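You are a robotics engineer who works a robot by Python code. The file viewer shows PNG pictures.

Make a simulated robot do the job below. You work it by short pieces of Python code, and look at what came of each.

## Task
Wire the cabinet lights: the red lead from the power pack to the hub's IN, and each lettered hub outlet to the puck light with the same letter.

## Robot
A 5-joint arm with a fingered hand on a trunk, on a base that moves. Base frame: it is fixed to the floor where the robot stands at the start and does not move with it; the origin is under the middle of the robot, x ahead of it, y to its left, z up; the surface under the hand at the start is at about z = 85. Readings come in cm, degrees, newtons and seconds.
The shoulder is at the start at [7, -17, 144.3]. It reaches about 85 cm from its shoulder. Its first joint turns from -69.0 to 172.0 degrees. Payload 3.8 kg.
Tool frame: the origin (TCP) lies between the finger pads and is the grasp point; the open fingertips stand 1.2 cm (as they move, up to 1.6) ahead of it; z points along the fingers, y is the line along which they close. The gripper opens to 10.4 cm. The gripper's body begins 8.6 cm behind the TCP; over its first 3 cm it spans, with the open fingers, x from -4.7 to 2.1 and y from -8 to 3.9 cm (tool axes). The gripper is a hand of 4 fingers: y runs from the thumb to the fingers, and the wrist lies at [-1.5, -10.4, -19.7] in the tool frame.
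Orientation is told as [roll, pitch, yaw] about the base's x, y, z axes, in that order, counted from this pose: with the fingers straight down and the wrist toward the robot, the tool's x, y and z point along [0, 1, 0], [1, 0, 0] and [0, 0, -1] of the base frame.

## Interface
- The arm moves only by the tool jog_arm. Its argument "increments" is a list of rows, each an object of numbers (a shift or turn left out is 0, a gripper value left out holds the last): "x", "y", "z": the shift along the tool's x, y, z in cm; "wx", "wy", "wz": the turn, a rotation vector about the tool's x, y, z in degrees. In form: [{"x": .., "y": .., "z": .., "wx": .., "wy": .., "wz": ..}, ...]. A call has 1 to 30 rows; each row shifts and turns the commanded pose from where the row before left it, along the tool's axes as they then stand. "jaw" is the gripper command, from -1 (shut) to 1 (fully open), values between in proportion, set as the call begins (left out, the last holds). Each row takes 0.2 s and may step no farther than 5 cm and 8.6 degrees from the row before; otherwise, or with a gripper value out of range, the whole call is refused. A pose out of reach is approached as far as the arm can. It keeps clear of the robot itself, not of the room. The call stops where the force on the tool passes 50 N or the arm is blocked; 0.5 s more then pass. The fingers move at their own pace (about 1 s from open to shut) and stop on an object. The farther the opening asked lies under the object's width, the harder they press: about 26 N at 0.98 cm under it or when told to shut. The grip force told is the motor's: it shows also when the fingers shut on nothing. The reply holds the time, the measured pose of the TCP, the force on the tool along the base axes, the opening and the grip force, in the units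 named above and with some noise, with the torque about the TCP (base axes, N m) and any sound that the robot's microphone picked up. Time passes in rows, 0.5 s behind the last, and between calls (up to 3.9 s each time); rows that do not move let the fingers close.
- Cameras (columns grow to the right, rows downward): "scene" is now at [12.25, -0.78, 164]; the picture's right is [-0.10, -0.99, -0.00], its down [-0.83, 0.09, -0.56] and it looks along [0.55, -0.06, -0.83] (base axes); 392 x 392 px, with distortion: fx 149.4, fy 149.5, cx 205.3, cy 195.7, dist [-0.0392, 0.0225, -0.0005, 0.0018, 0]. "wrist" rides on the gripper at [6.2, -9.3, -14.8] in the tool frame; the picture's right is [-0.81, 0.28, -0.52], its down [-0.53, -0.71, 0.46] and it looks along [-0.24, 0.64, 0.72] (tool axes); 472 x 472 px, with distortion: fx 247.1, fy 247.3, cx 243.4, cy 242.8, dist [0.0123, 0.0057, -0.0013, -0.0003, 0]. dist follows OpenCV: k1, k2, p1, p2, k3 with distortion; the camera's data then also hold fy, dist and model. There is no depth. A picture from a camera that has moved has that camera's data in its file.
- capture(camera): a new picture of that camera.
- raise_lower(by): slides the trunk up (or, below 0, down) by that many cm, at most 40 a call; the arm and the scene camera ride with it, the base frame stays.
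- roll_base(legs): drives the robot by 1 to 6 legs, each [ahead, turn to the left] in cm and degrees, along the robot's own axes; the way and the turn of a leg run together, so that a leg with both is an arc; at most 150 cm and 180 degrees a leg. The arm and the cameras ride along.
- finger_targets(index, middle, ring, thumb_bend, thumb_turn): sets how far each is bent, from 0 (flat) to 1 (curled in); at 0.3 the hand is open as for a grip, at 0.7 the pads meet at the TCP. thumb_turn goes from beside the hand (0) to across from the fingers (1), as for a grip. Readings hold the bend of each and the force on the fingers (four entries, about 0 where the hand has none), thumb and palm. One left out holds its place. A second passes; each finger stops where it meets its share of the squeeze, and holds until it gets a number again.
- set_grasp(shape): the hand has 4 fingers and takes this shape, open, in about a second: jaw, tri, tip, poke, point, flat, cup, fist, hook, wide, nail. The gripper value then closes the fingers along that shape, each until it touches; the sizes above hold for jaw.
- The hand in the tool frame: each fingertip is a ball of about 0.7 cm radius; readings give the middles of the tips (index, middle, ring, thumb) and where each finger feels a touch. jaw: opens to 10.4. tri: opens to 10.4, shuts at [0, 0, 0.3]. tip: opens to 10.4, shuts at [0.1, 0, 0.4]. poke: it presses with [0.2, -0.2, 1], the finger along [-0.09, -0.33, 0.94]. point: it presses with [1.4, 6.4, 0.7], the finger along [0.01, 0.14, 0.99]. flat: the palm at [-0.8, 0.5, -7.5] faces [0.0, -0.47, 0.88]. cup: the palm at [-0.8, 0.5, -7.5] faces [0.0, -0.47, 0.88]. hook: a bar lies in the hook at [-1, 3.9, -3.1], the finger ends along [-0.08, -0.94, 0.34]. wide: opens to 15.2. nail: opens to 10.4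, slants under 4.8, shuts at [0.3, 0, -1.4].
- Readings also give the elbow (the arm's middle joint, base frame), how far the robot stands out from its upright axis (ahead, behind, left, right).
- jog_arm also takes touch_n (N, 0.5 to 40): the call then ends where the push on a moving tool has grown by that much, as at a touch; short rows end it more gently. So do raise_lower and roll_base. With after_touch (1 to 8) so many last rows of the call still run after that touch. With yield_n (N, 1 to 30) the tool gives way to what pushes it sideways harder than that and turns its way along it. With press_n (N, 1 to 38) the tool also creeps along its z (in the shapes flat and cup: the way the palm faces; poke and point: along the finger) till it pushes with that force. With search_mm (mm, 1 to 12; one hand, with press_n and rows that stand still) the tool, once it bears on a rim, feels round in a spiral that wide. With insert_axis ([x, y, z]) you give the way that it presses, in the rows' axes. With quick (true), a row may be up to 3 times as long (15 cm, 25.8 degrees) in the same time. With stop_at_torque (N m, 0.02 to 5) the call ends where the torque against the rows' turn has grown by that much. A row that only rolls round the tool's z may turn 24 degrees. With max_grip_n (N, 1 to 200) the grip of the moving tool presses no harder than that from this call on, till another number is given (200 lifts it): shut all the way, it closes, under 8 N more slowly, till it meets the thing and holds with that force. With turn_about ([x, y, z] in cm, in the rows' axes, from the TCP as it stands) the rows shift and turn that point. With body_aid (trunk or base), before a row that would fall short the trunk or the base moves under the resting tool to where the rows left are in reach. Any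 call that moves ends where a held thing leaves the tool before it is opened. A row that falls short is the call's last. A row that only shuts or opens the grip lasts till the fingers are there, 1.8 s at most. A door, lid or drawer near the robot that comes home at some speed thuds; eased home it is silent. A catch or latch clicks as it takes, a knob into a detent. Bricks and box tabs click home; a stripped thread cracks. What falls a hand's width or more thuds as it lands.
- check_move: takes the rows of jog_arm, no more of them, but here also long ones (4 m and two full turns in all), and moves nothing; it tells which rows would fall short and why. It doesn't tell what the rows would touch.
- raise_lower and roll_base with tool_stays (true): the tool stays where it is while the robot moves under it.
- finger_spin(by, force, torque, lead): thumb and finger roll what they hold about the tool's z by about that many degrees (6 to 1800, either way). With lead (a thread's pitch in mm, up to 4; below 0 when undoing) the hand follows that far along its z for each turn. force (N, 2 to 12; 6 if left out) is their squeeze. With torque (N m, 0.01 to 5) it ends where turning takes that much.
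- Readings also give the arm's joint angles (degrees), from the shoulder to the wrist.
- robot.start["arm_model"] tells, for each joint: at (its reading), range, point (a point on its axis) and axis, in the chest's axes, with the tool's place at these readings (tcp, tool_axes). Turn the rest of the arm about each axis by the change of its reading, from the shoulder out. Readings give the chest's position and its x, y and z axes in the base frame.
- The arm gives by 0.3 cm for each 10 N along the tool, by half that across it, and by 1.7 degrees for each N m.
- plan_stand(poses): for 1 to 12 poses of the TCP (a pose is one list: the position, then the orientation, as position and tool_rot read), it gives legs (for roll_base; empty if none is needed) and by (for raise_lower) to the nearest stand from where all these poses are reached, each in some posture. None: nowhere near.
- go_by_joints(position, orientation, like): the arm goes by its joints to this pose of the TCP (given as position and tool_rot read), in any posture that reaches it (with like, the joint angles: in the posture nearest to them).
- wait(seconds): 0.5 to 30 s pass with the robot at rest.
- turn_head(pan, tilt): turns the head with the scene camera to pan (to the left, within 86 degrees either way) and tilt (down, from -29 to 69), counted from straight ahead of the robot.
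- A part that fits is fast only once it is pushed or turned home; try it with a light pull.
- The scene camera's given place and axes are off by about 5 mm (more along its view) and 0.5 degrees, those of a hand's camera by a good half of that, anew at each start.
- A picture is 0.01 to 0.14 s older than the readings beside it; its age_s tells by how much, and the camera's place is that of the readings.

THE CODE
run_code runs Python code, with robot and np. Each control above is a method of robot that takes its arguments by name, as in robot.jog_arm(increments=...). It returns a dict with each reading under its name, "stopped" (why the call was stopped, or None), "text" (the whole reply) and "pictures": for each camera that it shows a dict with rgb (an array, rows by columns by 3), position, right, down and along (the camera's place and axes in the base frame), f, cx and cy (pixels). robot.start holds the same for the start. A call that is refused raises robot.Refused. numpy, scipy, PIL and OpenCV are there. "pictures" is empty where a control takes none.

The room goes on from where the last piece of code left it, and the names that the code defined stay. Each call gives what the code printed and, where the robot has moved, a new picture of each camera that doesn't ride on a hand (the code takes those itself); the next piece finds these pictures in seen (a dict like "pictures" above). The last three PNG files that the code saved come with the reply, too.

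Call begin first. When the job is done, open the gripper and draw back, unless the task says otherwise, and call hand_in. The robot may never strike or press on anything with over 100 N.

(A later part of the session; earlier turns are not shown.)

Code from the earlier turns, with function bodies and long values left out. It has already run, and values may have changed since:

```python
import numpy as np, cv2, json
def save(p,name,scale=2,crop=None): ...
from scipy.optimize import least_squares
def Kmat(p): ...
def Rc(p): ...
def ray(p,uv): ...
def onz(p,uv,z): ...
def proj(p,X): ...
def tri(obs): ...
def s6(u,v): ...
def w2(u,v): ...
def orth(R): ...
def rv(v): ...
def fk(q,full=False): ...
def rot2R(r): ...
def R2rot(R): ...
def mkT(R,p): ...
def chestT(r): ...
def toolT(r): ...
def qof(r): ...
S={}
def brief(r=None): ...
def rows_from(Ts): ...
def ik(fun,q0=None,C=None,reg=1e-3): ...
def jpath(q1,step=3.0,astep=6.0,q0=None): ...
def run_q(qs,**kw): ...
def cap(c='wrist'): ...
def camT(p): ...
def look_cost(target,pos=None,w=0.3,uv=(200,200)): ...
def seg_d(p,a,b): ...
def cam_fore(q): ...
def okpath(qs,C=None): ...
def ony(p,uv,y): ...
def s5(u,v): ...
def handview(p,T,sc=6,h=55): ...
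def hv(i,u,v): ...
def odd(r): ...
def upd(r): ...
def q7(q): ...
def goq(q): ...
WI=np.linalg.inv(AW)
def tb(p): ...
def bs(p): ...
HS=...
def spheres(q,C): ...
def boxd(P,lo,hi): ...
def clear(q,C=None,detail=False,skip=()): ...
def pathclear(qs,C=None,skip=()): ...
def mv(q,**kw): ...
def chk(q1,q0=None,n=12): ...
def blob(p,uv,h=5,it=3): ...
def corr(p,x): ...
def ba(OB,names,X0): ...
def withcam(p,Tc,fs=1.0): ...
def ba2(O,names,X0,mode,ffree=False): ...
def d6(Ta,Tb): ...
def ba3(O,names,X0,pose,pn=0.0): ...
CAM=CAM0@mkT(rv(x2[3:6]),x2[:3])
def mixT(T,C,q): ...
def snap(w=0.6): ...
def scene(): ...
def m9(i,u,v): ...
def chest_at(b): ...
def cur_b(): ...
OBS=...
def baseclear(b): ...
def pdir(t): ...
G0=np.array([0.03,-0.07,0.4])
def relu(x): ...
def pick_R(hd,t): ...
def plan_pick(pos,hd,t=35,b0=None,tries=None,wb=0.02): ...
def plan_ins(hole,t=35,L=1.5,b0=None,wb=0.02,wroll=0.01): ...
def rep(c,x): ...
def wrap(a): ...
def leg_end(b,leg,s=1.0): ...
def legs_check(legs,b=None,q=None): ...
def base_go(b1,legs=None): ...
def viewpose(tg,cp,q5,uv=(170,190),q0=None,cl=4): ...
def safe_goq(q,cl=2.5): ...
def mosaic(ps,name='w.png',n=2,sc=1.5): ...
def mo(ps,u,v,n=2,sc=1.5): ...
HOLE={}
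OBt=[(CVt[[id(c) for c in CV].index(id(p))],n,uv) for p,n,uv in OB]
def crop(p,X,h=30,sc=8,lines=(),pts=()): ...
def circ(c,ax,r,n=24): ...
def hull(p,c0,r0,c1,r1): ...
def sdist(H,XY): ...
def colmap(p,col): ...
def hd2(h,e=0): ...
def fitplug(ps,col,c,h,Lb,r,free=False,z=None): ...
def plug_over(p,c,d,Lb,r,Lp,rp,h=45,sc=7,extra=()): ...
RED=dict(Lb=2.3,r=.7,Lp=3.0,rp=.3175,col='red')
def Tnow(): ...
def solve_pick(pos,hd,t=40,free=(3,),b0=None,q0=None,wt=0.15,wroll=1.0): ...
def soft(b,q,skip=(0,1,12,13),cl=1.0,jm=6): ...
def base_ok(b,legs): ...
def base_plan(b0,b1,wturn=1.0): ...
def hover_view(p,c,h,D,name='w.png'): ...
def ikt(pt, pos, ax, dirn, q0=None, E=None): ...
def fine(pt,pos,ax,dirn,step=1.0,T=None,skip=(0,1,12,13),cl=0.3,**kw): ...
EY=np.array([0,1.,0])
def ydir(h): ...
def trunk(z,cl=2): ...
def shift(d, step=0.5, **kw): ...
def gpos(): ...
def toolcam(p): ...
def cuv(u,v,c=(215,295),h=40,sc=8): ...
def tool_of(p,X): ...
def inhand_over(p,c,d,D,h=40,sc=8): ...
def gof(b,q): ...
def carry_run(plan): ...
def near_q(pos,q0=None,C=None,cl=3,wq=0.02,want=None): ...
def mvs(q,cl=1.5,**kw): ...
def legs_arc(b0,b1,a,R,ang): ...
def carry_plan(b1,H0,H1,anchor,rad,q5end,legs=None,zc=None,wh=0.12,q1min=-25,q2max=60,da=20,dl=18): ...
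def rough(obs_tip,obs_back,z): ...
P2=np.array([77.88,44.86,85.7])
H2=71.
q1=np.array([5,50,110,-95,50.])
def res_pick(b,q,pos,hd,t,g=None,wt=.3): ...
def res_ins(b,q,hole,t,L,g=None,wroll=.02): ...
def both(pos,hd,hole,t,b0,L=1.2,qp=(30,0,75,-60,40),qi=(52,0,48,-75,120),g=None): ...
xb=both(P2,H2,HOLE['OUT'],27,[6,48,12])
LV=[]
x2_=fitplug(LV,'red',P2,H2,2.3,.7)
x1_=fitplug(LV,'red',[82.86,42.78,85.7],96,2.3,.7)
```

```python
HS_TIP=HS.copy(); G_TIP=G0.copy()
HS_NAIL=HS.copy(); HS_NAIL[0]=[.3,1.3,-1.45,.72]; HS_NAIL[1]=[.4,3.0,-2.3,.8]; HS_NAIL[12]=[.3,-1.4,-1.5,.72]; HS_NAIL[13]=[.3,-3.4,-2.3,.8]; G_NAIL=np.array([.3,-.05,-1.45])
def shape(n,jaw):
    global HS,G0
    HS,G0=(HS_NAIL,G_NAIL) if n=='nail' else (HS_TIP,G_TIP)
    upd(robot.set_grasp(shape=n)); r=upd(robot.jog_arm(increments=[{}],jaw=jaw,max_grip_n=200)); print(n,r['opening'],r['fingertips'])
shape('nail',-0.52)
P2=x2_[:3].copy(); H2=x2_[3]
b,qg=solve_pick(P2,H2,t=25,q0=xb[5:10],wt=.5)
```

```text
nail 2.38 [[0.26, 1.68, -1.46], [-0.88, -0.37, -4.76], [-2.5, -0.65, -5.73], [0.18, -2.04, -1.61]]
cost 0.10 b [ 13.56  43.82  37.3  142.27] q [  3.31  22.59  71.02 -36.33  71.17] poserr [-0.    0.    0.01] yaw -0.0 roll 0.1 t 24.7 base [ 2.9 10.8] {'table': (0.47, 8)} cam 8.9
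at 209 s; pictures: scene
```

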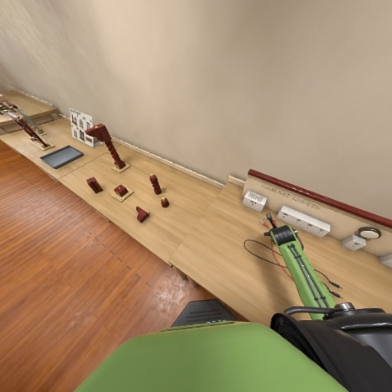

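```python
def gmid():
    t=np.array(S['r']['fingertips']); return (t[0]+t[3])/2
trunk(b[3]+4); safe_goq(qg,2.2); trunk(b[3]+1.9,1.0)
g=gmid(); print(g)
fine(g,P2+[0,0,1.9],EY,ydir(H2))
fine(g,P2+[0,0,0.7],EY,ydir(H2),step=.4,touch_n=2)
p=snap(); hover_view(p,P2,H2,RED)
r=shift(np.array([0,0,-1.]),step=.08,touch_n=2,cl=-1); print((Tnow()@np.r_[g,1])[:3]-P2,r['finger forces'],r.get('touch'),r['fingertips'])
```

```text
[ 0.22 -0.09 -1.48]
fine err [ 0.16  0.11 -0.09] ang 0.12 F [ 0.44 -0.24  0.  ] cz 144.02
fine err [-0.03  0.13  0.12] ang 0.06 F [-0.67 -0.29 -0.1 ] cz 144.02
  >> stopped in row 12: the force on the tool changed by as much as was asked; the commanded pose now lies on the row's line, as far along as the tool got
STOPPED stopped in row 12: the force on the tool changed by as much as was asked; the commanded pose now lies on the row's line, as far along as the tool got
fine err [-0.05 -0.1   0.41] ang 0.20 F [ 0.73 -0.2   1.3 ] cz 144.02
[-0.06 -0.02  0.25] [0.0, 0.1, 0.1, 0.0, 0.8, 0.1] [None, None, None, [-0.22, -2.33, -0.74]] [[0.2, 1.95, -1.42], [-0.88, -0.38, -4.67], [-2.48, -0.65, -5.49], [0.23, -2.12, -1.53]]
at 218 s; pictures: scene, w.png
```

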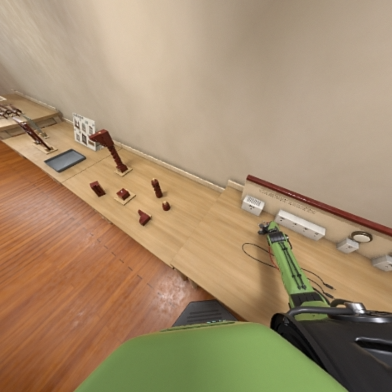

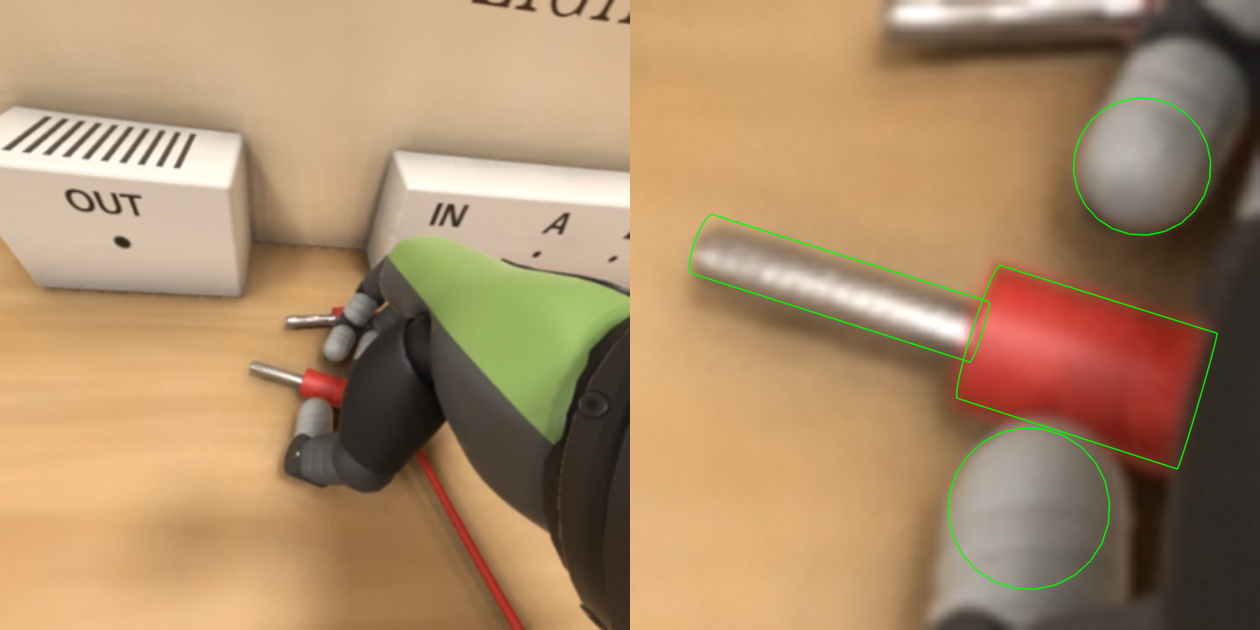

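```python
def tdir(d): return (Tnow()[:3,:3].T@np.array(d,float)).tolist()
def st(tag=''):
    r=S['r']; print(tag,'t',r['t'],'open',r['opening'],'ff',r['finger forces'],'touch',r.get('touch'),'tips',r['fingertips'][0],r['fingertips'][3],'F',tb(r.get('mean force',r['ft_force'])))
r=upd(robot.jog_arm(increments=[{},{},{}],press_n=3,insert_axis=tdir([0,0,-1]))); st('pressed'); print((Tnow()@np.r_[g,1])[:3]-P2)
r=upd(robot.jog_arm(increments=[{},{},{},{}],jaw=-1,max_grip_n=5,press_n=3,insert_axis=tdir([0,0,-1]))); st('shut'); print((Tnow()@np.r_[gmid(),1])[:3]-P2)
pg=snap(); st()
shift(np.array([0,0,1.5]),step=.5,cl=-1); pl=snap(); st('lifted')
pl2=snap(15); st('15 s')
CC=(222,285)
mosaic([crop(x,CC,40,6) for x in (pg,pl,pl2)],'w.png',3,1)
```

```text
pressed t 218.9 open 2.52 ff [0.0, 0.8, 0.1, 0.0, 3.5, 0.1] touch [None, [-1.14, 0.05, -2.44], None, [-0.21, -2.37, -0.81]] tips [0.2, 1.95, -1.42] [0.26, -1.99, -1.52] F [-0.39 -0.1   2.31]
[-0.1  -0.13  0.22]
shut t 220.4 open 1.06 ff [5.9, 0.0, 0.0, 0.1, 4.3, 0.1] touch [[0.15, 0.87, -1.22], None, None, [0.28, -0.99, -1.54]] tips [0.31, 1.01, -1.35] [0.27, -1.34, -1.48] F [-0.35  0.41  2.29]
[-0.2  -0.03  0.1 ]
 t 221.0 open 1.09 ff [4.7, 0.0, 0.0, 0.0, 4.0, 0.0] touch [[0.24, 0.91, -1.16], None, None, [0.23, -0.89, -1.55]] tips [0.37, 1.27, -1.34] [0.27, -1.34, -1.48] F [-0.57 -0.54  1.78]
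fine err [ 0.02  0.12 -0.3 ] ang 0.05 F [-0.11  0.09  0.2 ] cz 144.03
lifted t 222.6 open 1.02 ff [3.0, 0.1, 0.0, 0.1, 3.0, 0.0] touch [[0.41, 0.73, -1.3], None, None, [0.27, -0.85, -1.53]] tips [0.37, 1.23, -1.28] [0.27, -1.34, -1.48] F [-0.3  -0.05 -0.41]
15 s t 237.6 open 1.08 ff [3.6, 0.0, 0.0, 0.0, 3.4, 0.0] touch [[0.44, 0.76, -1.4], None, None, [0.3, -0.84, -1.46]] tips [0.35, 1.21, -1.41] [0.27, -1.34, -1.48] F [ 0.11 -0.03 -0.15]
at 238 s; pictures: scene, w.png
```

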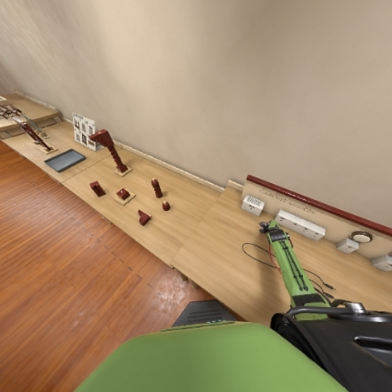

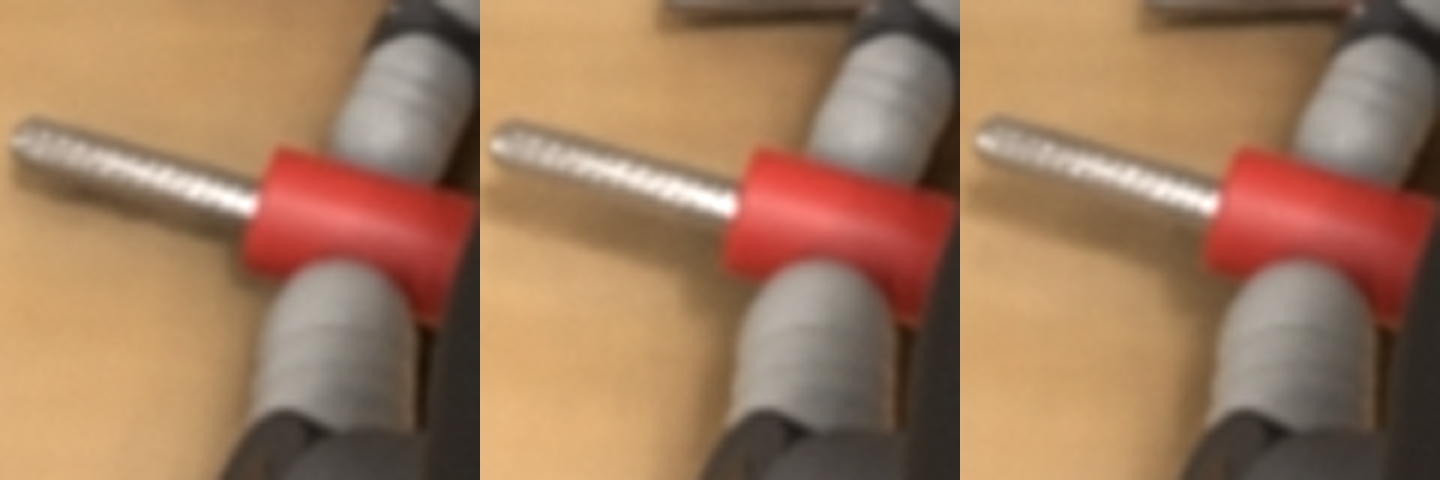

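```python
r=upd(robot.jog_arm(increments=[{},{},{},{}],jaw=-1,max_grip_n=200)); st('full')
L=[snap()]; st()
for i in range(2): L.append(snap(20)); st()
mosaic([crop(x,CC,40,6) for x in L],'w.png',3,1)
```

```text
full t 238.5 open 0.98 ff [11.2, 0.1, 0.0, 0.0, 11.3, 0.1] touch [[0.4, 0.61, -1.41], None, None, [0.25, -0.92, -1.45]] tips [0.5, 1.05, -1.42] [0.27, -1.34, -1.48] F [-0.31  0.04 -0.17]
 t 239.1 open 0.94 ff [11.5, 0.1, 0.1, 0.0, 11.4, 0.0] touch [[0.44, 0.61, -1.4], None, None, [0.37, -0.92, -1.59]] tips [0.5, 1.05, -1.42] [0.27, -1.34, -1.48] F [-0.46  0.02 -0.11]
 t 259.1 open 0.86 ff [11.2, 0.1, 0.1, 0.1, 11.2, 0.0] touch [[0.41, 0.62, -1.36], None, None, [0.27, -0.9, -1.48]] tips [0.45, 1.0, -1.46] [0.27, -1.34, -1.48] F [-0.04 -0.02 -0.14]
 t 279.1 open 0.85 ff [10.5, 0.0, 0.0, 0.1, 10.5, 0.0] touch [[0.43, 0.57, -1.43], None, None, [0.27, -0.78, -1.57]] tips [0.34, 1.1, -1.32] [0.27, -1.34, -1.48] F [-0.02 -0.02 -0.16]
at 279 s; pictures: scene, w.png
```

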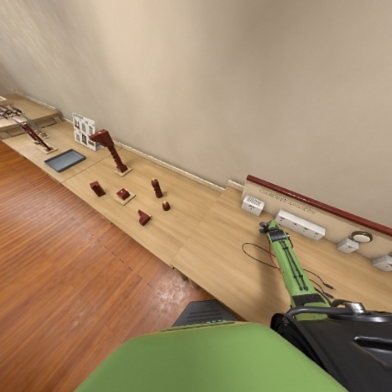

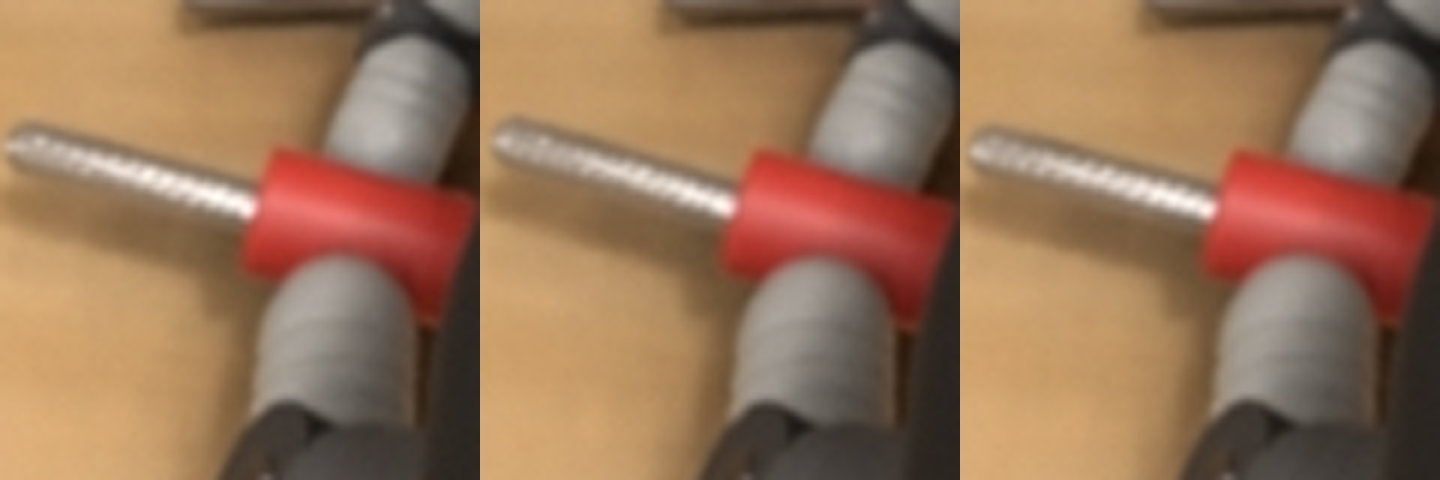

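```python
r=upd(robot.jog_arm(increments=[{},{},{}],jaw=-1,max_grip_n=12)); st('eased')
c6=lambda u,v: cuv(u,v,CC,40,6)
ta=tool_of(pg,onz(pg,c6(9,138),85.7)); fa=tool_of(pg,onz(pg,c6(261,210),85.7)); print('table',ta,fa,np.linalg.norm(ta-fa),(ta-fa)/np.linalg.norm(ta-fa))
print('before',tool_of(pg,P2),tool_of(pg,P2+4.15*hd2(H2)))
p=snap()
def grid(im,step=50):
    im=im.copy()
    for x in range(0,im.shape[1],step): cv2.line(im,(x,0),(x,6 if x%100 else 12),(0,0,0),1)
    for y in range(0,im.shape[0],step): cv2.line(im,(0,y),(6 if y%100 else 12,y),(0,0,0),1)
    return im
CC=(215,285)
d=(ta-fa)/np.linalg.norm(ta-fa)
mosaic([crop(p,CC,40,8),inhand_over(p,ta-4.15*d,d,RED)],'w.png',2,1)
```

```text
eased t 280.2 open 0.96 ff [6.9, 0.0, 0.1, 0.0, 6.9, 0.0] touch [[0.47, 0.64, -1.38], None, None, [0.39, -0.73, -1.55]] tips [0.38, 1.14, -1.42] [0.36, -1.37, -1.49] F [-0.11 -0.16 -0.24]
table [ 4.06 -0.21  0.53] [ 1.31 -0.12 -0.81] 3.0556097540180196 [ 0.9  -0.03  0.44]
before [ 0.35  0.   -1.28] [4.07 0.02 0.54]
at 281 s; pictures: scene, w.png
```

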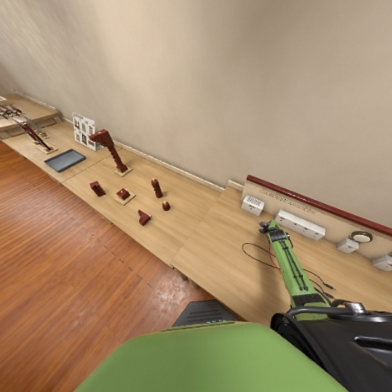

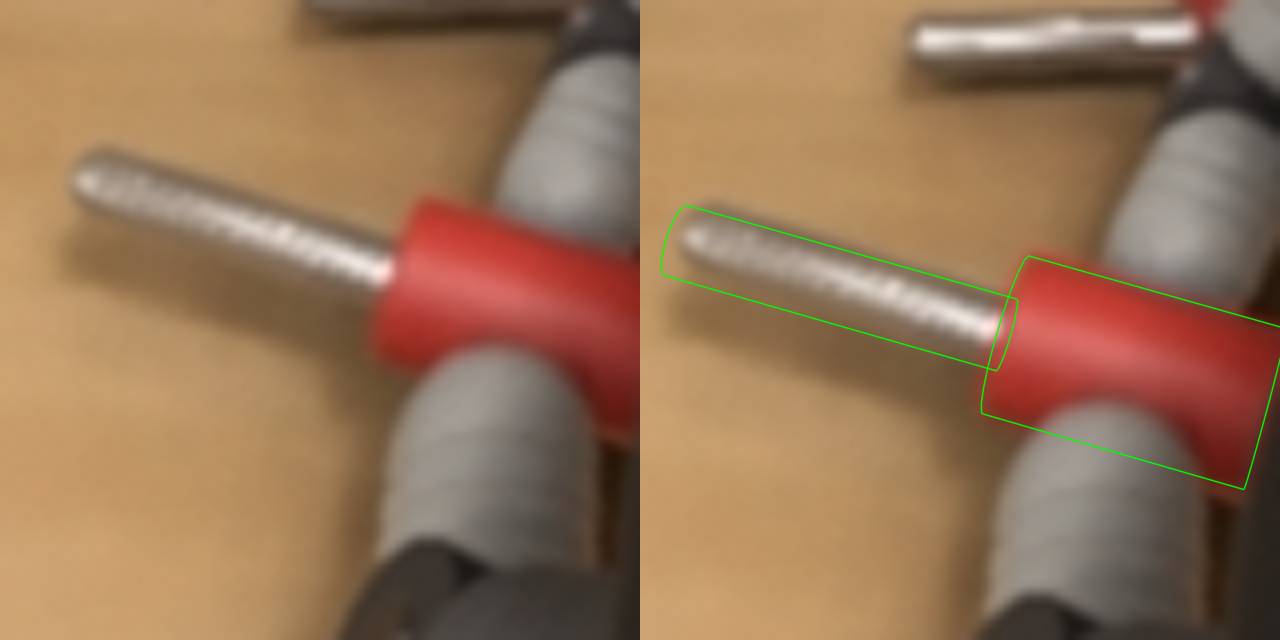

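```python
TIP=np.array([4.04,-.2,.55]); DIR=d.copy(); UD=np.array([1,-.006,0]); UD/=np.linalg.norm(UD)
HOLE['OUT']=tri([(p,uv) for p,m,uv in OBt if m=='OUT'])[0]; print(HOLE['OUT'])
def solve_ins(hole,depth,free=(3,),b0=None,q0=(40,10,70,-80,125),wroll=.02):
    b0=cur_b() if b0 is None else np.array(b0,float); free=list(free)
    def full(x):
        b=b0.copy(); b[free]=x[5:]; return b
    def res(x):
        b=full(x); T=WI@chest_at(b)@fk(x[:5])
        return np.r_[10*((T@np.r_[TIP,1])[:3]-hole-depth*UD),200*(T[:3,:3]@DIR-UD),soft(b,x[:5],skip=(0,1,12,13),cl=.6,jm=10),0.02*x[1],wroll*np.degrees(np.arcsin(T[2,1])),0.01*(b-b0)]
    s=least_squares(res,np.r_[q0,b0[free]]); b=full(s.x); rep(s.cost,np.r_[b,s.x[:5]]); return b,s.x[:5]
bi,qi=solve_ins(HOLE['OUT'],3.0,q0=xb[10:])
for dd in (0,-3,-7):
    q,e=ikt_=ik(lambda T:np.r_[(WI@T@np.r_[TIP,1])[:3]-HOLE['OUT']-dd*UD,20*((WI@T)[:3,:3]@DIR-UD)],qi,chest_at(bi)); print(dd,q,e,clear(q,chest_at(bi)),cam_fore(q))
qh,e=ik(lambda T:np.r_[(WI@T@np.r_[TIP,1])[:3]-HOLE['OUT']+7*UD-[0,0,4],20*((WI@T)[:3,:3]@DIR-UD)],qi,chest_at(bi)); print(qh,e)
```

```text
[84.58 55.85 88.96]
cost 0.34 b [ 13.51  43.84  37.3  129.82] q [ 31.31  14.37  73.5  -90.05 138.91] roll -38 base [ 3.  10.9] {'table': (2.04, 1), 'rail': (2.75, 20), 'pack': (0.64, 13)}
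0 [ 26.41  13.45  82.08 -93.5  140.53] 4.496598568279138e-05 2.0 8.90948093327083
-3 [ 21.79  12.41  89.81 -96.15 142.08] 7.804088018186751e-05 1.94 8.909506176365129
-7 [ 15.82  10.76  99.16 -98.52 144.05] 0.00011189063601754114 1.83 8.90953649063556
[  18.68   11.25  103.68 -106.2   143.28] 0.00011885941746017081
at 281 s; pictures: none, as the robot has not moved
```

```python
def transfer(qh,zt,zlow=92.5,n=None,cl=1.5):
    # bring the arm to qh and the trunk to zt, with the grasp point never much above zlow+7
    z0=cur_b()[3]; n=n or max(1,int(np.ceil(abs(zt-z0)/6))); q0=S['q'].copy(); g0=gpos(); bb=cur_b(); bb[3]=zt; g1=gof(bb,qh)
    for i in range(1,n+1):
        s=i/n; z=z0+(zt-z0)*s; bb=cur_b(); bb[3]=z; g=g0+(g1-g0)*s; g[2]=max(g[2],zlow)
        q=qh if i==n else near_q(g,q0+(qh-q0)*s,chest_at(bb),wq=.1)
        if zt<z0: mvs(q,cl); trunk(z,1.5)
        else: trunk(z); mvs(q,cl)
        print(np.round(gpos(),1),S['r']['finger forces'][0],S['r']['opening'])
shift(np.array([-2,0,4.]),step=1,cl=-1)
transfer(qh,bi[3])
fine(TIP,HOLE['OUT']-7*UD,DIR,UD); p7=snap(); st()
def ins_view(p,hole,D,name='w.png'):
    T=p['T']; tip=(T@np.r_[TIP,1])[:3]; d=T[:3,:3]@DIR; c=tip-(D['Lp']+D['Lb']/2)*d
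    mosaic([cv2.resize(p['rgb'],(640,640)),plug_over(p,c,d,D['Lb'],D['r'],D['Lp'],D['rp'],40,8,extra=[circ(hole,UD,D['rp']+.03),np.array([hole,hole-8*UD])])],name,2,1)
ins_view(p7,HOLE['OUT'],RED)
uv=blob(p7,proj(p7,HOLE['OUT']),7); print(uv-proj(p7,HOLE['OUT']))
```

```text
fine err [-0.08 -0.04  0.05] ang 0.18 F [-0.13  0.18 -0.2 ] cz 144.03
[75.1 48.4 92.5] 5.7 0.91
[74.2 52.2 92.6] 5.8 0.91
[73.3 55.7 93.1] 5.8 0.91
fine err [-0.05 -0.06 -0.18] ang 0.51 F [-0.03  0.2   0.6 ] cz 129.59
 t 293.0 open 0.91 ff [5.8, 0.1, 0.1, 0.0, 5.7, 0.1] touch [[0.37, 0.49, -1.27], None, None, [0.4, -0.77, -1.39]] tips [0.3, 1.1, -1.29] [0.33, -1.34, -1.47] F [-0.08 -0.27  0.33]
[ 0.98 -0.77]
at 293 s; pictures: scene, w.png
```

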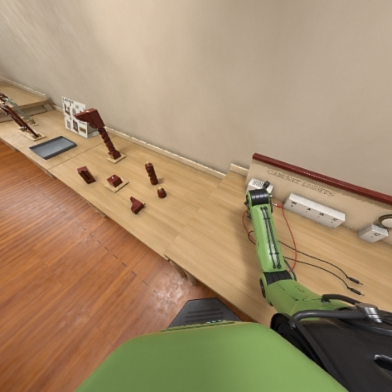

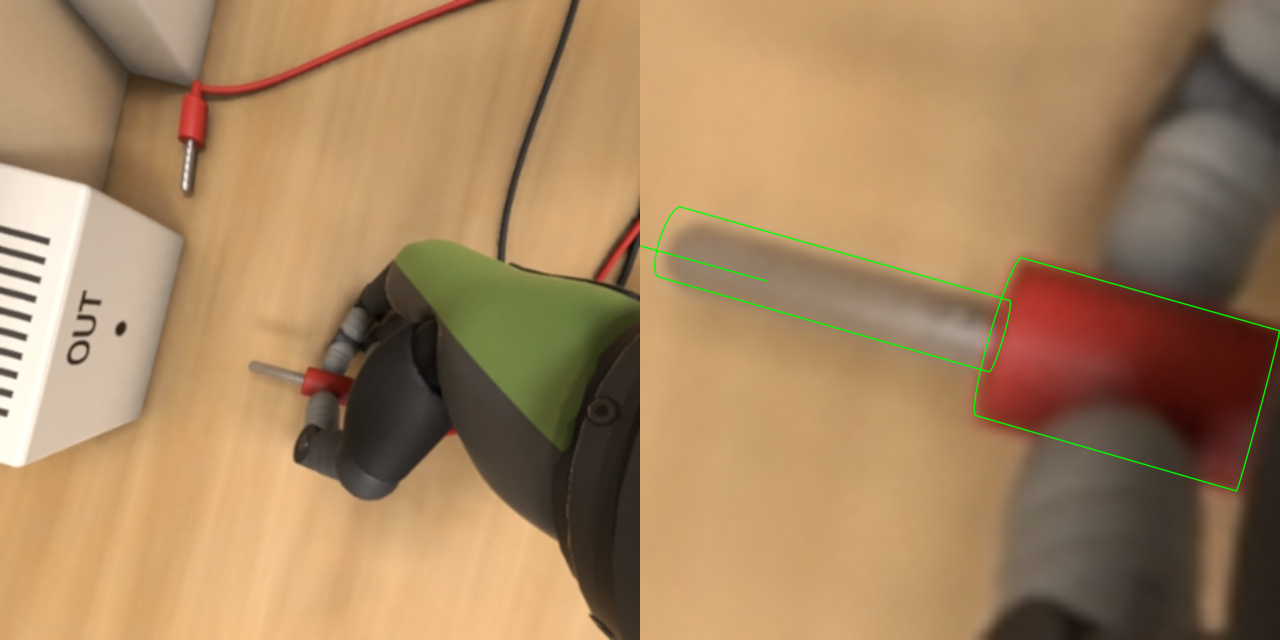

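```python
def retip(p,uv,D,uvf=None):
    # keep the depth along the view ray, move the tip (and front of the body) to the pixels seen
    global TIP,DIR
    tc=toolcam(p); F=TIP-D['Lp']*DIR
    def onray(X,uv):
        o,d=ray(tc,uv); return o+d*((X-o)@d)
    t2=onray(TIP,uv); F2=F if uvf is None else onray(F,uvf)
    DIR=(t2-F2)/np.linalg.norm(t2-F2); print('tip moved',t2-TIP,'len %.2f'%np.linalg.norm(t2-F2),'dir',DIR); TIP=t2
def ovuv(p,D,u,v,h=40,sc=8):
    c0=np.round(proj(toolcam(p),TIP-(D['Lp']/2+D['Lb']/2)*DIR)).astype(int); return cuv(u,v,c0,h,sc)
retip(p7,ovuv(p7,RED,668,251),RED,ovuv(p7,RED,1001,338))
HO=[(p7,uv)]
for dd in (3.5,1.0):
    fine(TIP,HOLE['OUT']-dd*UD,DIR,UD,step=.7); p=snap(); uv=blob(p,proj(p,HOLE['OUT']),7); HO.append((p,uv)); print(dd,uv-proj(p,HOLE['OUT']),(p['T']@np.r_[TIP,1])[:3]-HOLE['OUT'])
def hole_local(HO,X0,sig=(.1,.15,.08)):
    s=least_squares(lambda X:np.r_[np.concatenate([(proj(p,X)-uv)/.6 for p,uv in HO]),(X-X0)/np.array(sig)],X0); print('hole',s.x,s.x-X0,s.fun); return s.x
HL=hole_local(HO,HOLE['OUT']); ins_view(p,HL,RED)
```

```text
tip moved [-0.03 -0.07  0.03] len 3.01 dir [ 0.89 -0.05  0.45]
fine err [0.13 0.13 0.14] ang 0.67 F [-0.26 -0.34 -0.7 ] cz 129.59
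3.5 [ 0.92 -0.36] [-3.35  0.14  0.14]
fine err [-0.02  0.08 -0.05] ang 0.35 F [-0.07 -1.02 -0.3 ] cz 129.59
1.0 [ 0.89 -1.12] [-1.   -0.02 -0.01]
hole [84.54 55.79 88.95] [-0.04 -0.06 -0.02] [-0.08  0.08 -0.07 -0.62 -0.05  0.6  -0.4  -0.42 -0.24]
at 297 s; pictures: scene, w.png
```

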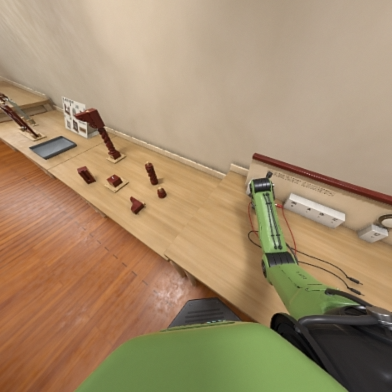

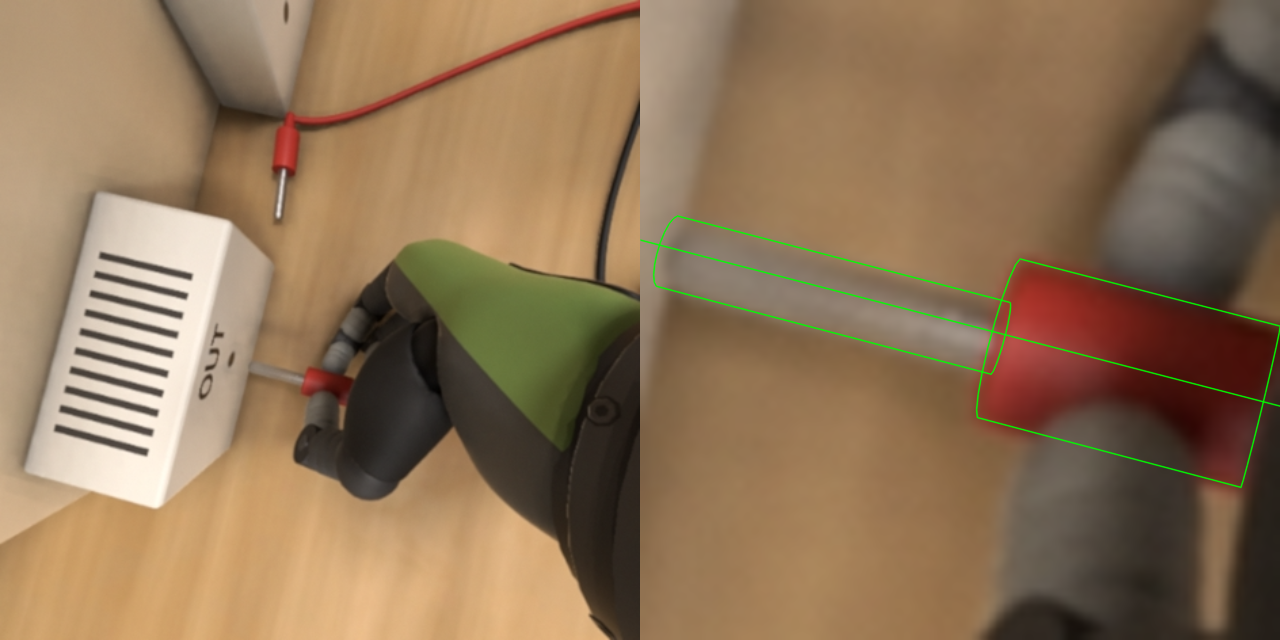

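```python
def tipoff(H,T=None): return ((Tnow() if T is None else T)@np.r_[TIP,1])[:3]-H
upd(robot.jog_arm(increments=[{},{}],jaw=-1,max_grip_n=200))
fine(TIP,HL-0.4*UD,DIR,UD,step=.3); print(tipoff(HL))
r=fine(TIP,HL+1.0*UD,DIR,UD,step=.15,touch_n=2.0)
p=snap(); st(); print(tipoff(HL))
def ins_view(p,hole,D,name='w.png'):
    T=p['T']; tip=(T@np.r_[TIP,1])[:3]; d=T[:3,:3]@DIR; c=tip-(D['Lp']+D['Lb']/2)*d
    ctr=np.round(proj(p,c+d*(D['Lp']/2+.4))).astype(int); a=crop(p,ctr,45,7); L=[circ(hole,UD,D['rp']+.03),np.array([hole,hole-8*UD])]
    im=crop(p,ctr,45,7,L); f=c+d*D['Lb']/2
    for H in (hull(p,f,D['r'],c-d*D['Lb']/2,D['r']),hull(p,f,D['rp'],tip,D['rp'])):
        cv2.polylines(im,[np.round(((H-(ctr-45)+.5)*7-.5)*16).astype(np.int32)],True,(0,255,255),1,cv2.LINE_AA,4)
    mosaic([a,im],name,2,1); S['ctr']=ctr
ins_view(p,HL,RED)
```

```text
fine err [-0.18  0.07 -0.02] ang 0.27 F [ 0.34 -1.06 -0.8 ] cz 129.59
[-0.58  0.07 -0.02]
fine err [ 0.06 -0.02 -0.05] ang 0.05 F [-0.8  -0.81 -0.2 ] cz 129.59
 t 301.7 open 0.82 ff [11.8, 0.1, 0.0, 0.0, 11.6, 0.0] touch [[0.28, 0.59, -1.24], None, None, [0.28, -0.79, -1.49]] tips [0.29, 1.17, -1.29] [0.24, -1.32, -1.5] F [-0.82 -0.03 -0.35]
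[ 1.08 -0.01 -0.  ]
at 302 s; pictures: scene, w.png
```

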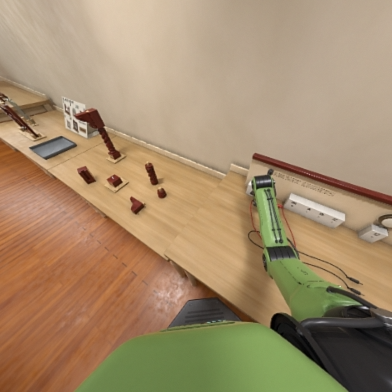

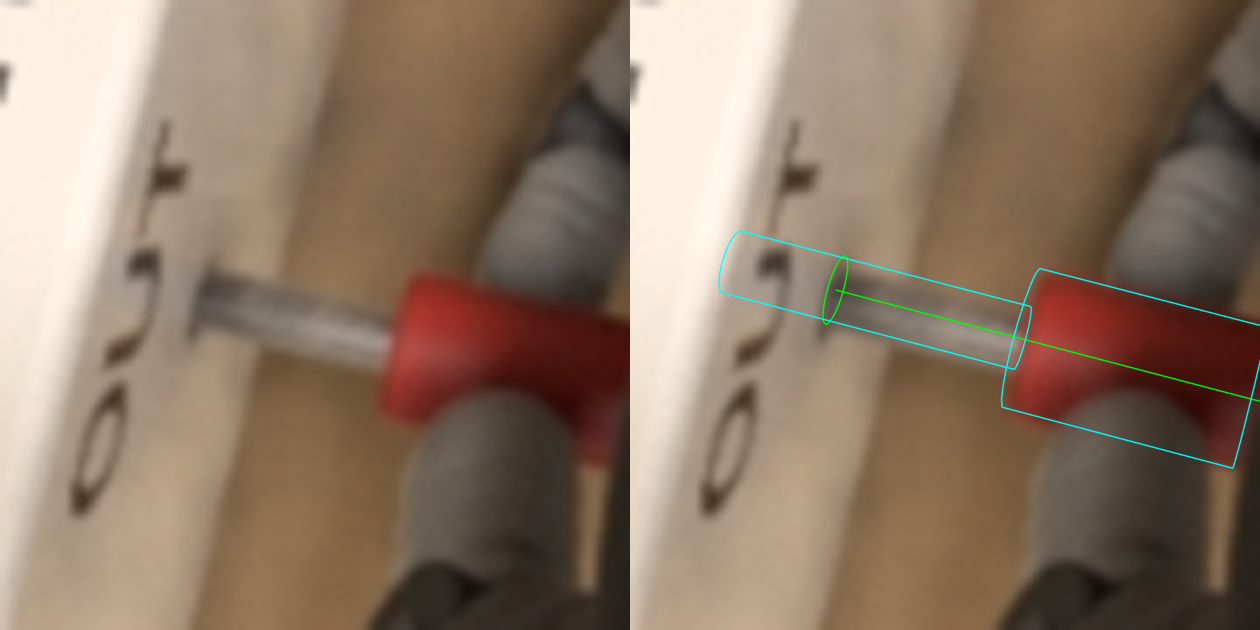

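```python
r=fine(TIP,HL+2.2*UD,DIR,UD,step=.15,touch_n=6.0); p=snap(); st(); print(tipoff(HL))
if not r['stopped']:
    r=fine(TIP,HL+3.3*UD,DIR,UD,step=.1,touch_n=6.0,cl=0.1); p=snap(); st(); print(tipoff(HL))
ins_view(p,HL,RED)
```

```text
fine err [-0.3  -0.06 -0.14] ang 0.12 F [-5.18  1.02  0.8 ] cz 129.54
 t 304.2 open 0.76 ff [23.6, 0.1, 0.0, 0.0, 23.6, 0.0] touch [[0.44, 0.58, -1.27], None, None, [0.43, -0.92, -1.42]] tips [0.41, 1.02, -1.36] [0.31, -1.3, -1.42] F [-5.73  0.93 -0.59]
[ 1.94 -0.12 -0.15]
  >> stopped in row 8: the force on the tool changed by as much as was asked; the commanded pose now lies on the row's line, as far along as the tool got
STOPPED stopped in row 8: the force on the tool changed by as much as was asked; the commanded pose now lies on the row's line, as far along as the tool got
fine err [-1.22 -0.1  -0.1 ] ang 0.34 F [-3.91  1.29 -0.6 ] cz 129.54
 t 306.8 open 0.75 ff [23.5, 0.0, 0.0, 0.1, 23.9, 0.1] touch [[0.36, 0.65, -1.36], None, None, [0.29, -0.86, -1.35]] tips [0.41, 1.02, -1.36] [0.31, -1.3, -1.42] F [-4.44  2.35 -1.25]
[ 2.08 -0.07 -0.05]
at 307 s; pictures: scene, w.png
```

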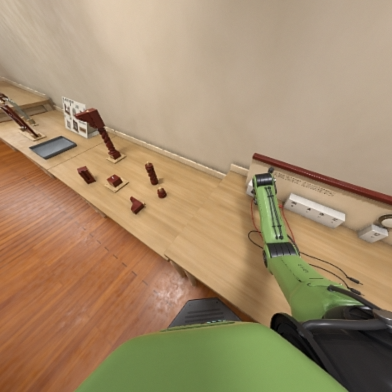

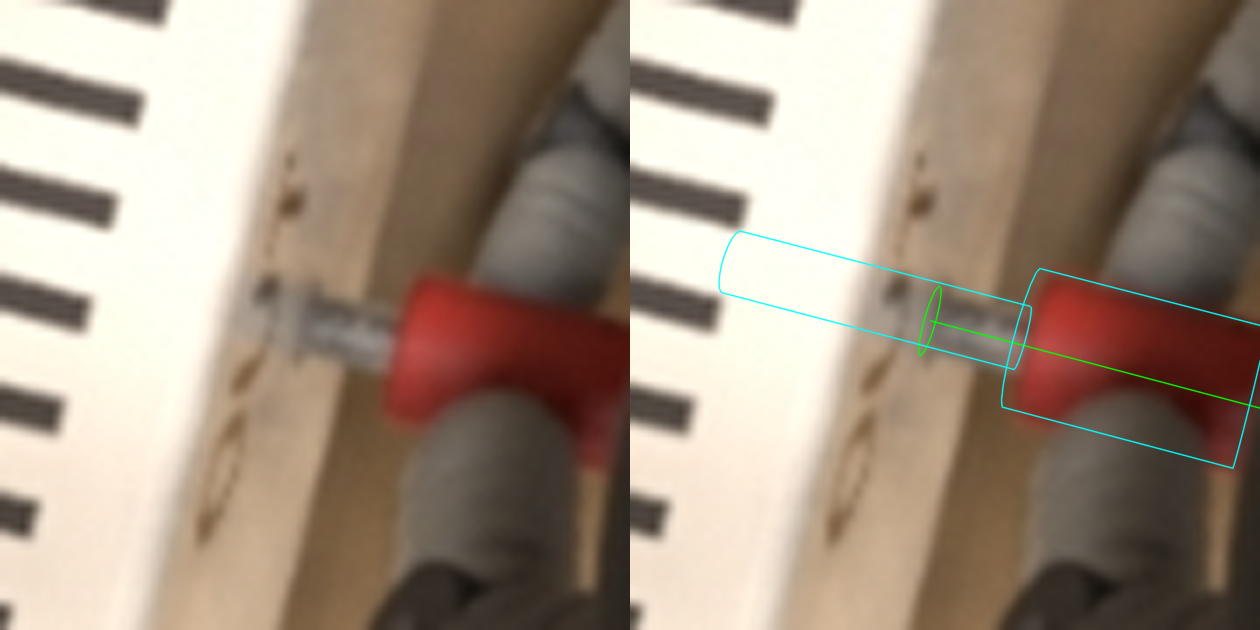

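```python
r=upd(robot.jog_arm(increments=[{}]*8,press_n=15,insert_axis=tdir(UD))); st(); print(tipoff(HL))
p=snap(); st(); ins_view(p,HL,RED)
```

```text
t 308.5 open 0.79 ff [23.4, 0.0, 0.0, 0.1, 24.0, 0.0] touch [[0.34, 0.65, -1.33], None, None, [0.44, -0.88, -1.36]] tips [0.37, 0.99, -1.45] [0.28, -1.27, -1.47] F [-9.47  2.35 -1.25]
[ 2.74 -0.03 -0.  ]
 t 309.1 open 0.79 ff [23.4, 0.1, 0.0, 0.1, 23.9, 0.0] touch [[0.36, 0.55, -1.39], None, None, [0.42, -0.84, -1.38]] tips [0.37, 0.99, -1.45] [0.28, -1.27, -1.47] F [-9.17  2.8  -1.65]
at 309 s; pictures: scene, w.png
```

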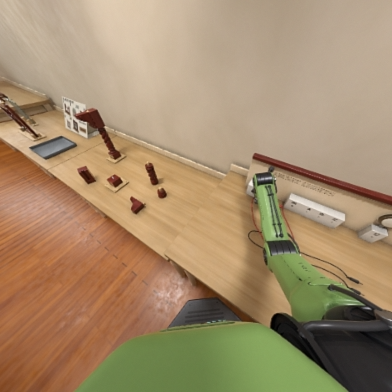

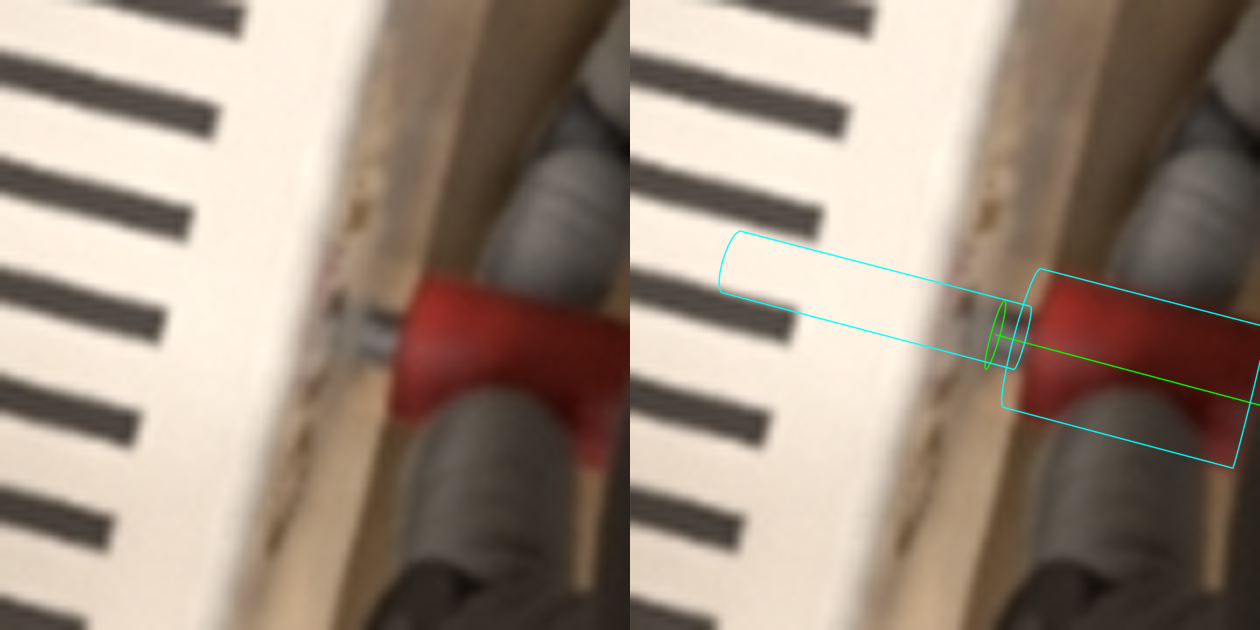

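```python
for i in range(2):
    r=upd(robot.jog_arm(increments=[{}]*8,press_n=17,insert_axis=tdir(UD))); st(); print(tipoff(HL))
p=snap(); st(); ins_view(p,HL,RED)
```

```text
>> heard: snap
 t 310.9 open 0.81 ff [23.7, 0.0, 0.1, 0.0, 25.4, 0.1] touch [[0.36, 0.51, -1.41], None, None, [0.42, -0.94, -1.36]] tips [0.37, 0.99, -1.45] [0.2, -1.26, -1.57] F [-11.71   2.38  -1.12]
[3.23 0.03 0.  ]
 t 312.7 open 0.8 ff [24.2, 0.1, 0.0, 0.0, 25.7, 0.0] touch [[0.4, 0.6, -1.26], None, None, [0.22, -0.81, -1.54]] tips [0.37, 0.99, -1.45] [0.06, -1.39, -1.58] F [-16.54   2.75  -0.75]
[ 3.37 -0.03  0.07]
 t 313.3 open 0.8 ff [24.4, 0.0, 0.1, 0.1, 25.6, 0.0] touch [[0.48, 0.66, -1.29], None, None, [0.21, -0.78, -1.47]] tips [0.37, 0.99, -1.45] [0.06, -1.39, -1.58] F [-15.87   2.84  -0.5 ]
at 313 s; pictures: scene, w.png
```

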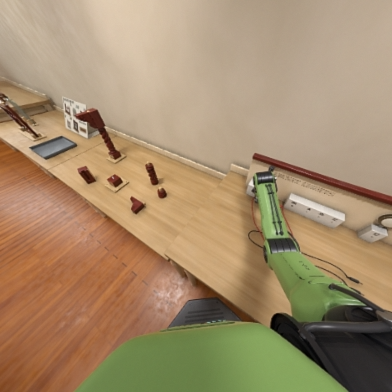

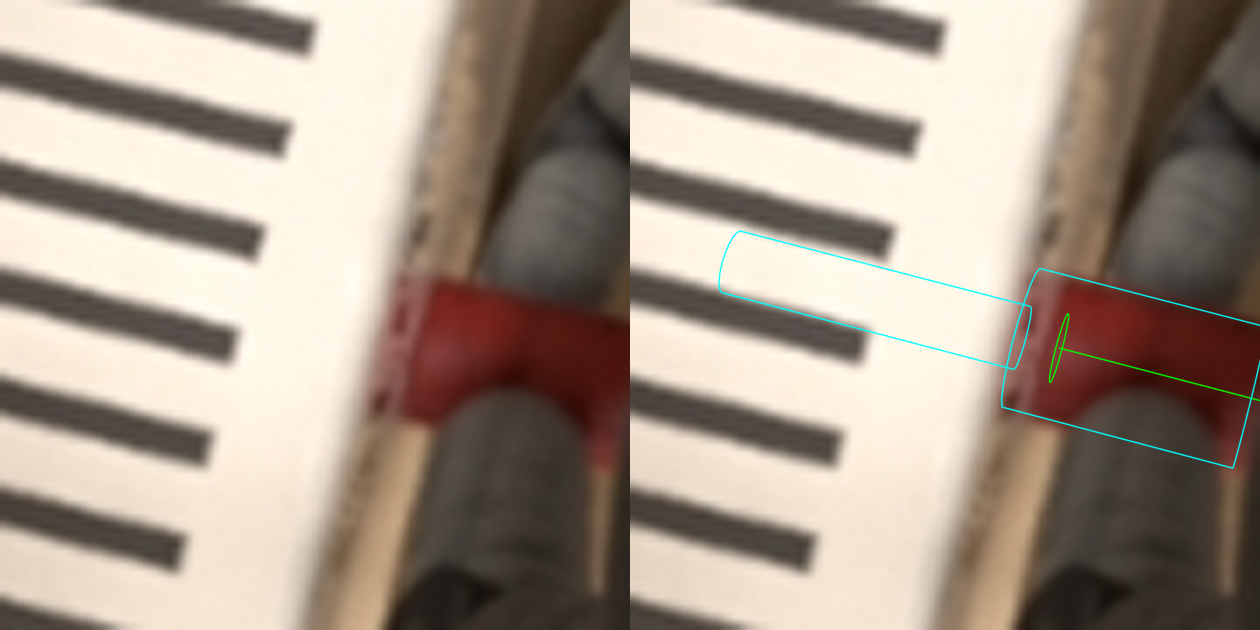

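```python
def axial(d,step=.1,**kw):
    n=max(1,int(np.ceil(abs(d)/step))); v=np.array(tdir(UD))*d/n
    return upd(robot.jog_arm(increments=[dict(x=float(v[0]),y=float(v[1]),z=float(v[2]))]*n+[{}]*3,**kw))
def Fax(): r=S['r']; return tb(r.get('mean force',r['ft_force']))@UD
def relieve(H,pull=2.0):
    for i in range(8):
        f=Fax(); print('F %.1f'%f,tipoff(H))
        if f>pull-.6: break
        axial(-float(np.clip((pull-f)*0.028,0.05,0.3)))
    axial(0.07); print('F %.1f'%Fax(),tipoff(H))
def release(jaw=-.52,up=3.5):
    r=upd(robot.jog_arm(increments=[{},{}],jaw=jaw)); st('open')
    T=Tnow(); shift(-T[:3,2]*up-0.5*UD,step=.6,cl=-.3,touch_n=3); st('away')
relieve(HL); release()
T=Tnow(); shift(np.array([-6,0,2.]),step=1); p=snap()
mosaic([cv2.resize(p['rgb'],(640,640)),crop(p,HL-UD,40,8,[circ(HL,UD,.7)])],'w.png',2,1)
```

```text
F -15.9 [ 3.37 -0.03  0.07]
F -10.7 [ 3.23 -0.    0.05]
F -5.7 [ 3.25  0.08 -0.02]
F -3.5 [ 3.21  0.07 -0.06]
F -1.2 [3.08 0.02 0.06]
F 0.3 [ 3.11  0.12 -0.01]
F 2.0 [3.12 0.14 0.  ]
F 2.2 [ 3.11  0.14 -0.  ]
open t 323.1 open 2.53 ff [0.0, 1.3, 0.0, 0.0, 0.0, 0.1] touch [None, [-1.19, 0.11, -2.41], None, None] tips [0.16, 1.97, -1.41] [0.18, -1.97, -1.47] F [ 0.72 -0.73  0.35]
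fine err [-0.11 -0.02 -0.01] ang 0.22 F [ 0.03 -0.2  -0.4 ] cz 129.59
away t 325.1 open 2.47 ff [0.0, 0.1, 0.0, 0.0, 0.1, 0.1] touch None tips [0.2, 2.02, -1.31] [0.18, -1.97, -1.47] F [ 0.03 -0.2  -0.4 ]
fine err [ 0.06 -0.06 -0.04] ang 0.20 F [ 1.36 -1.13 -0.3 ] cz 129.59
at 327 s; pictures: scene, w.png
```

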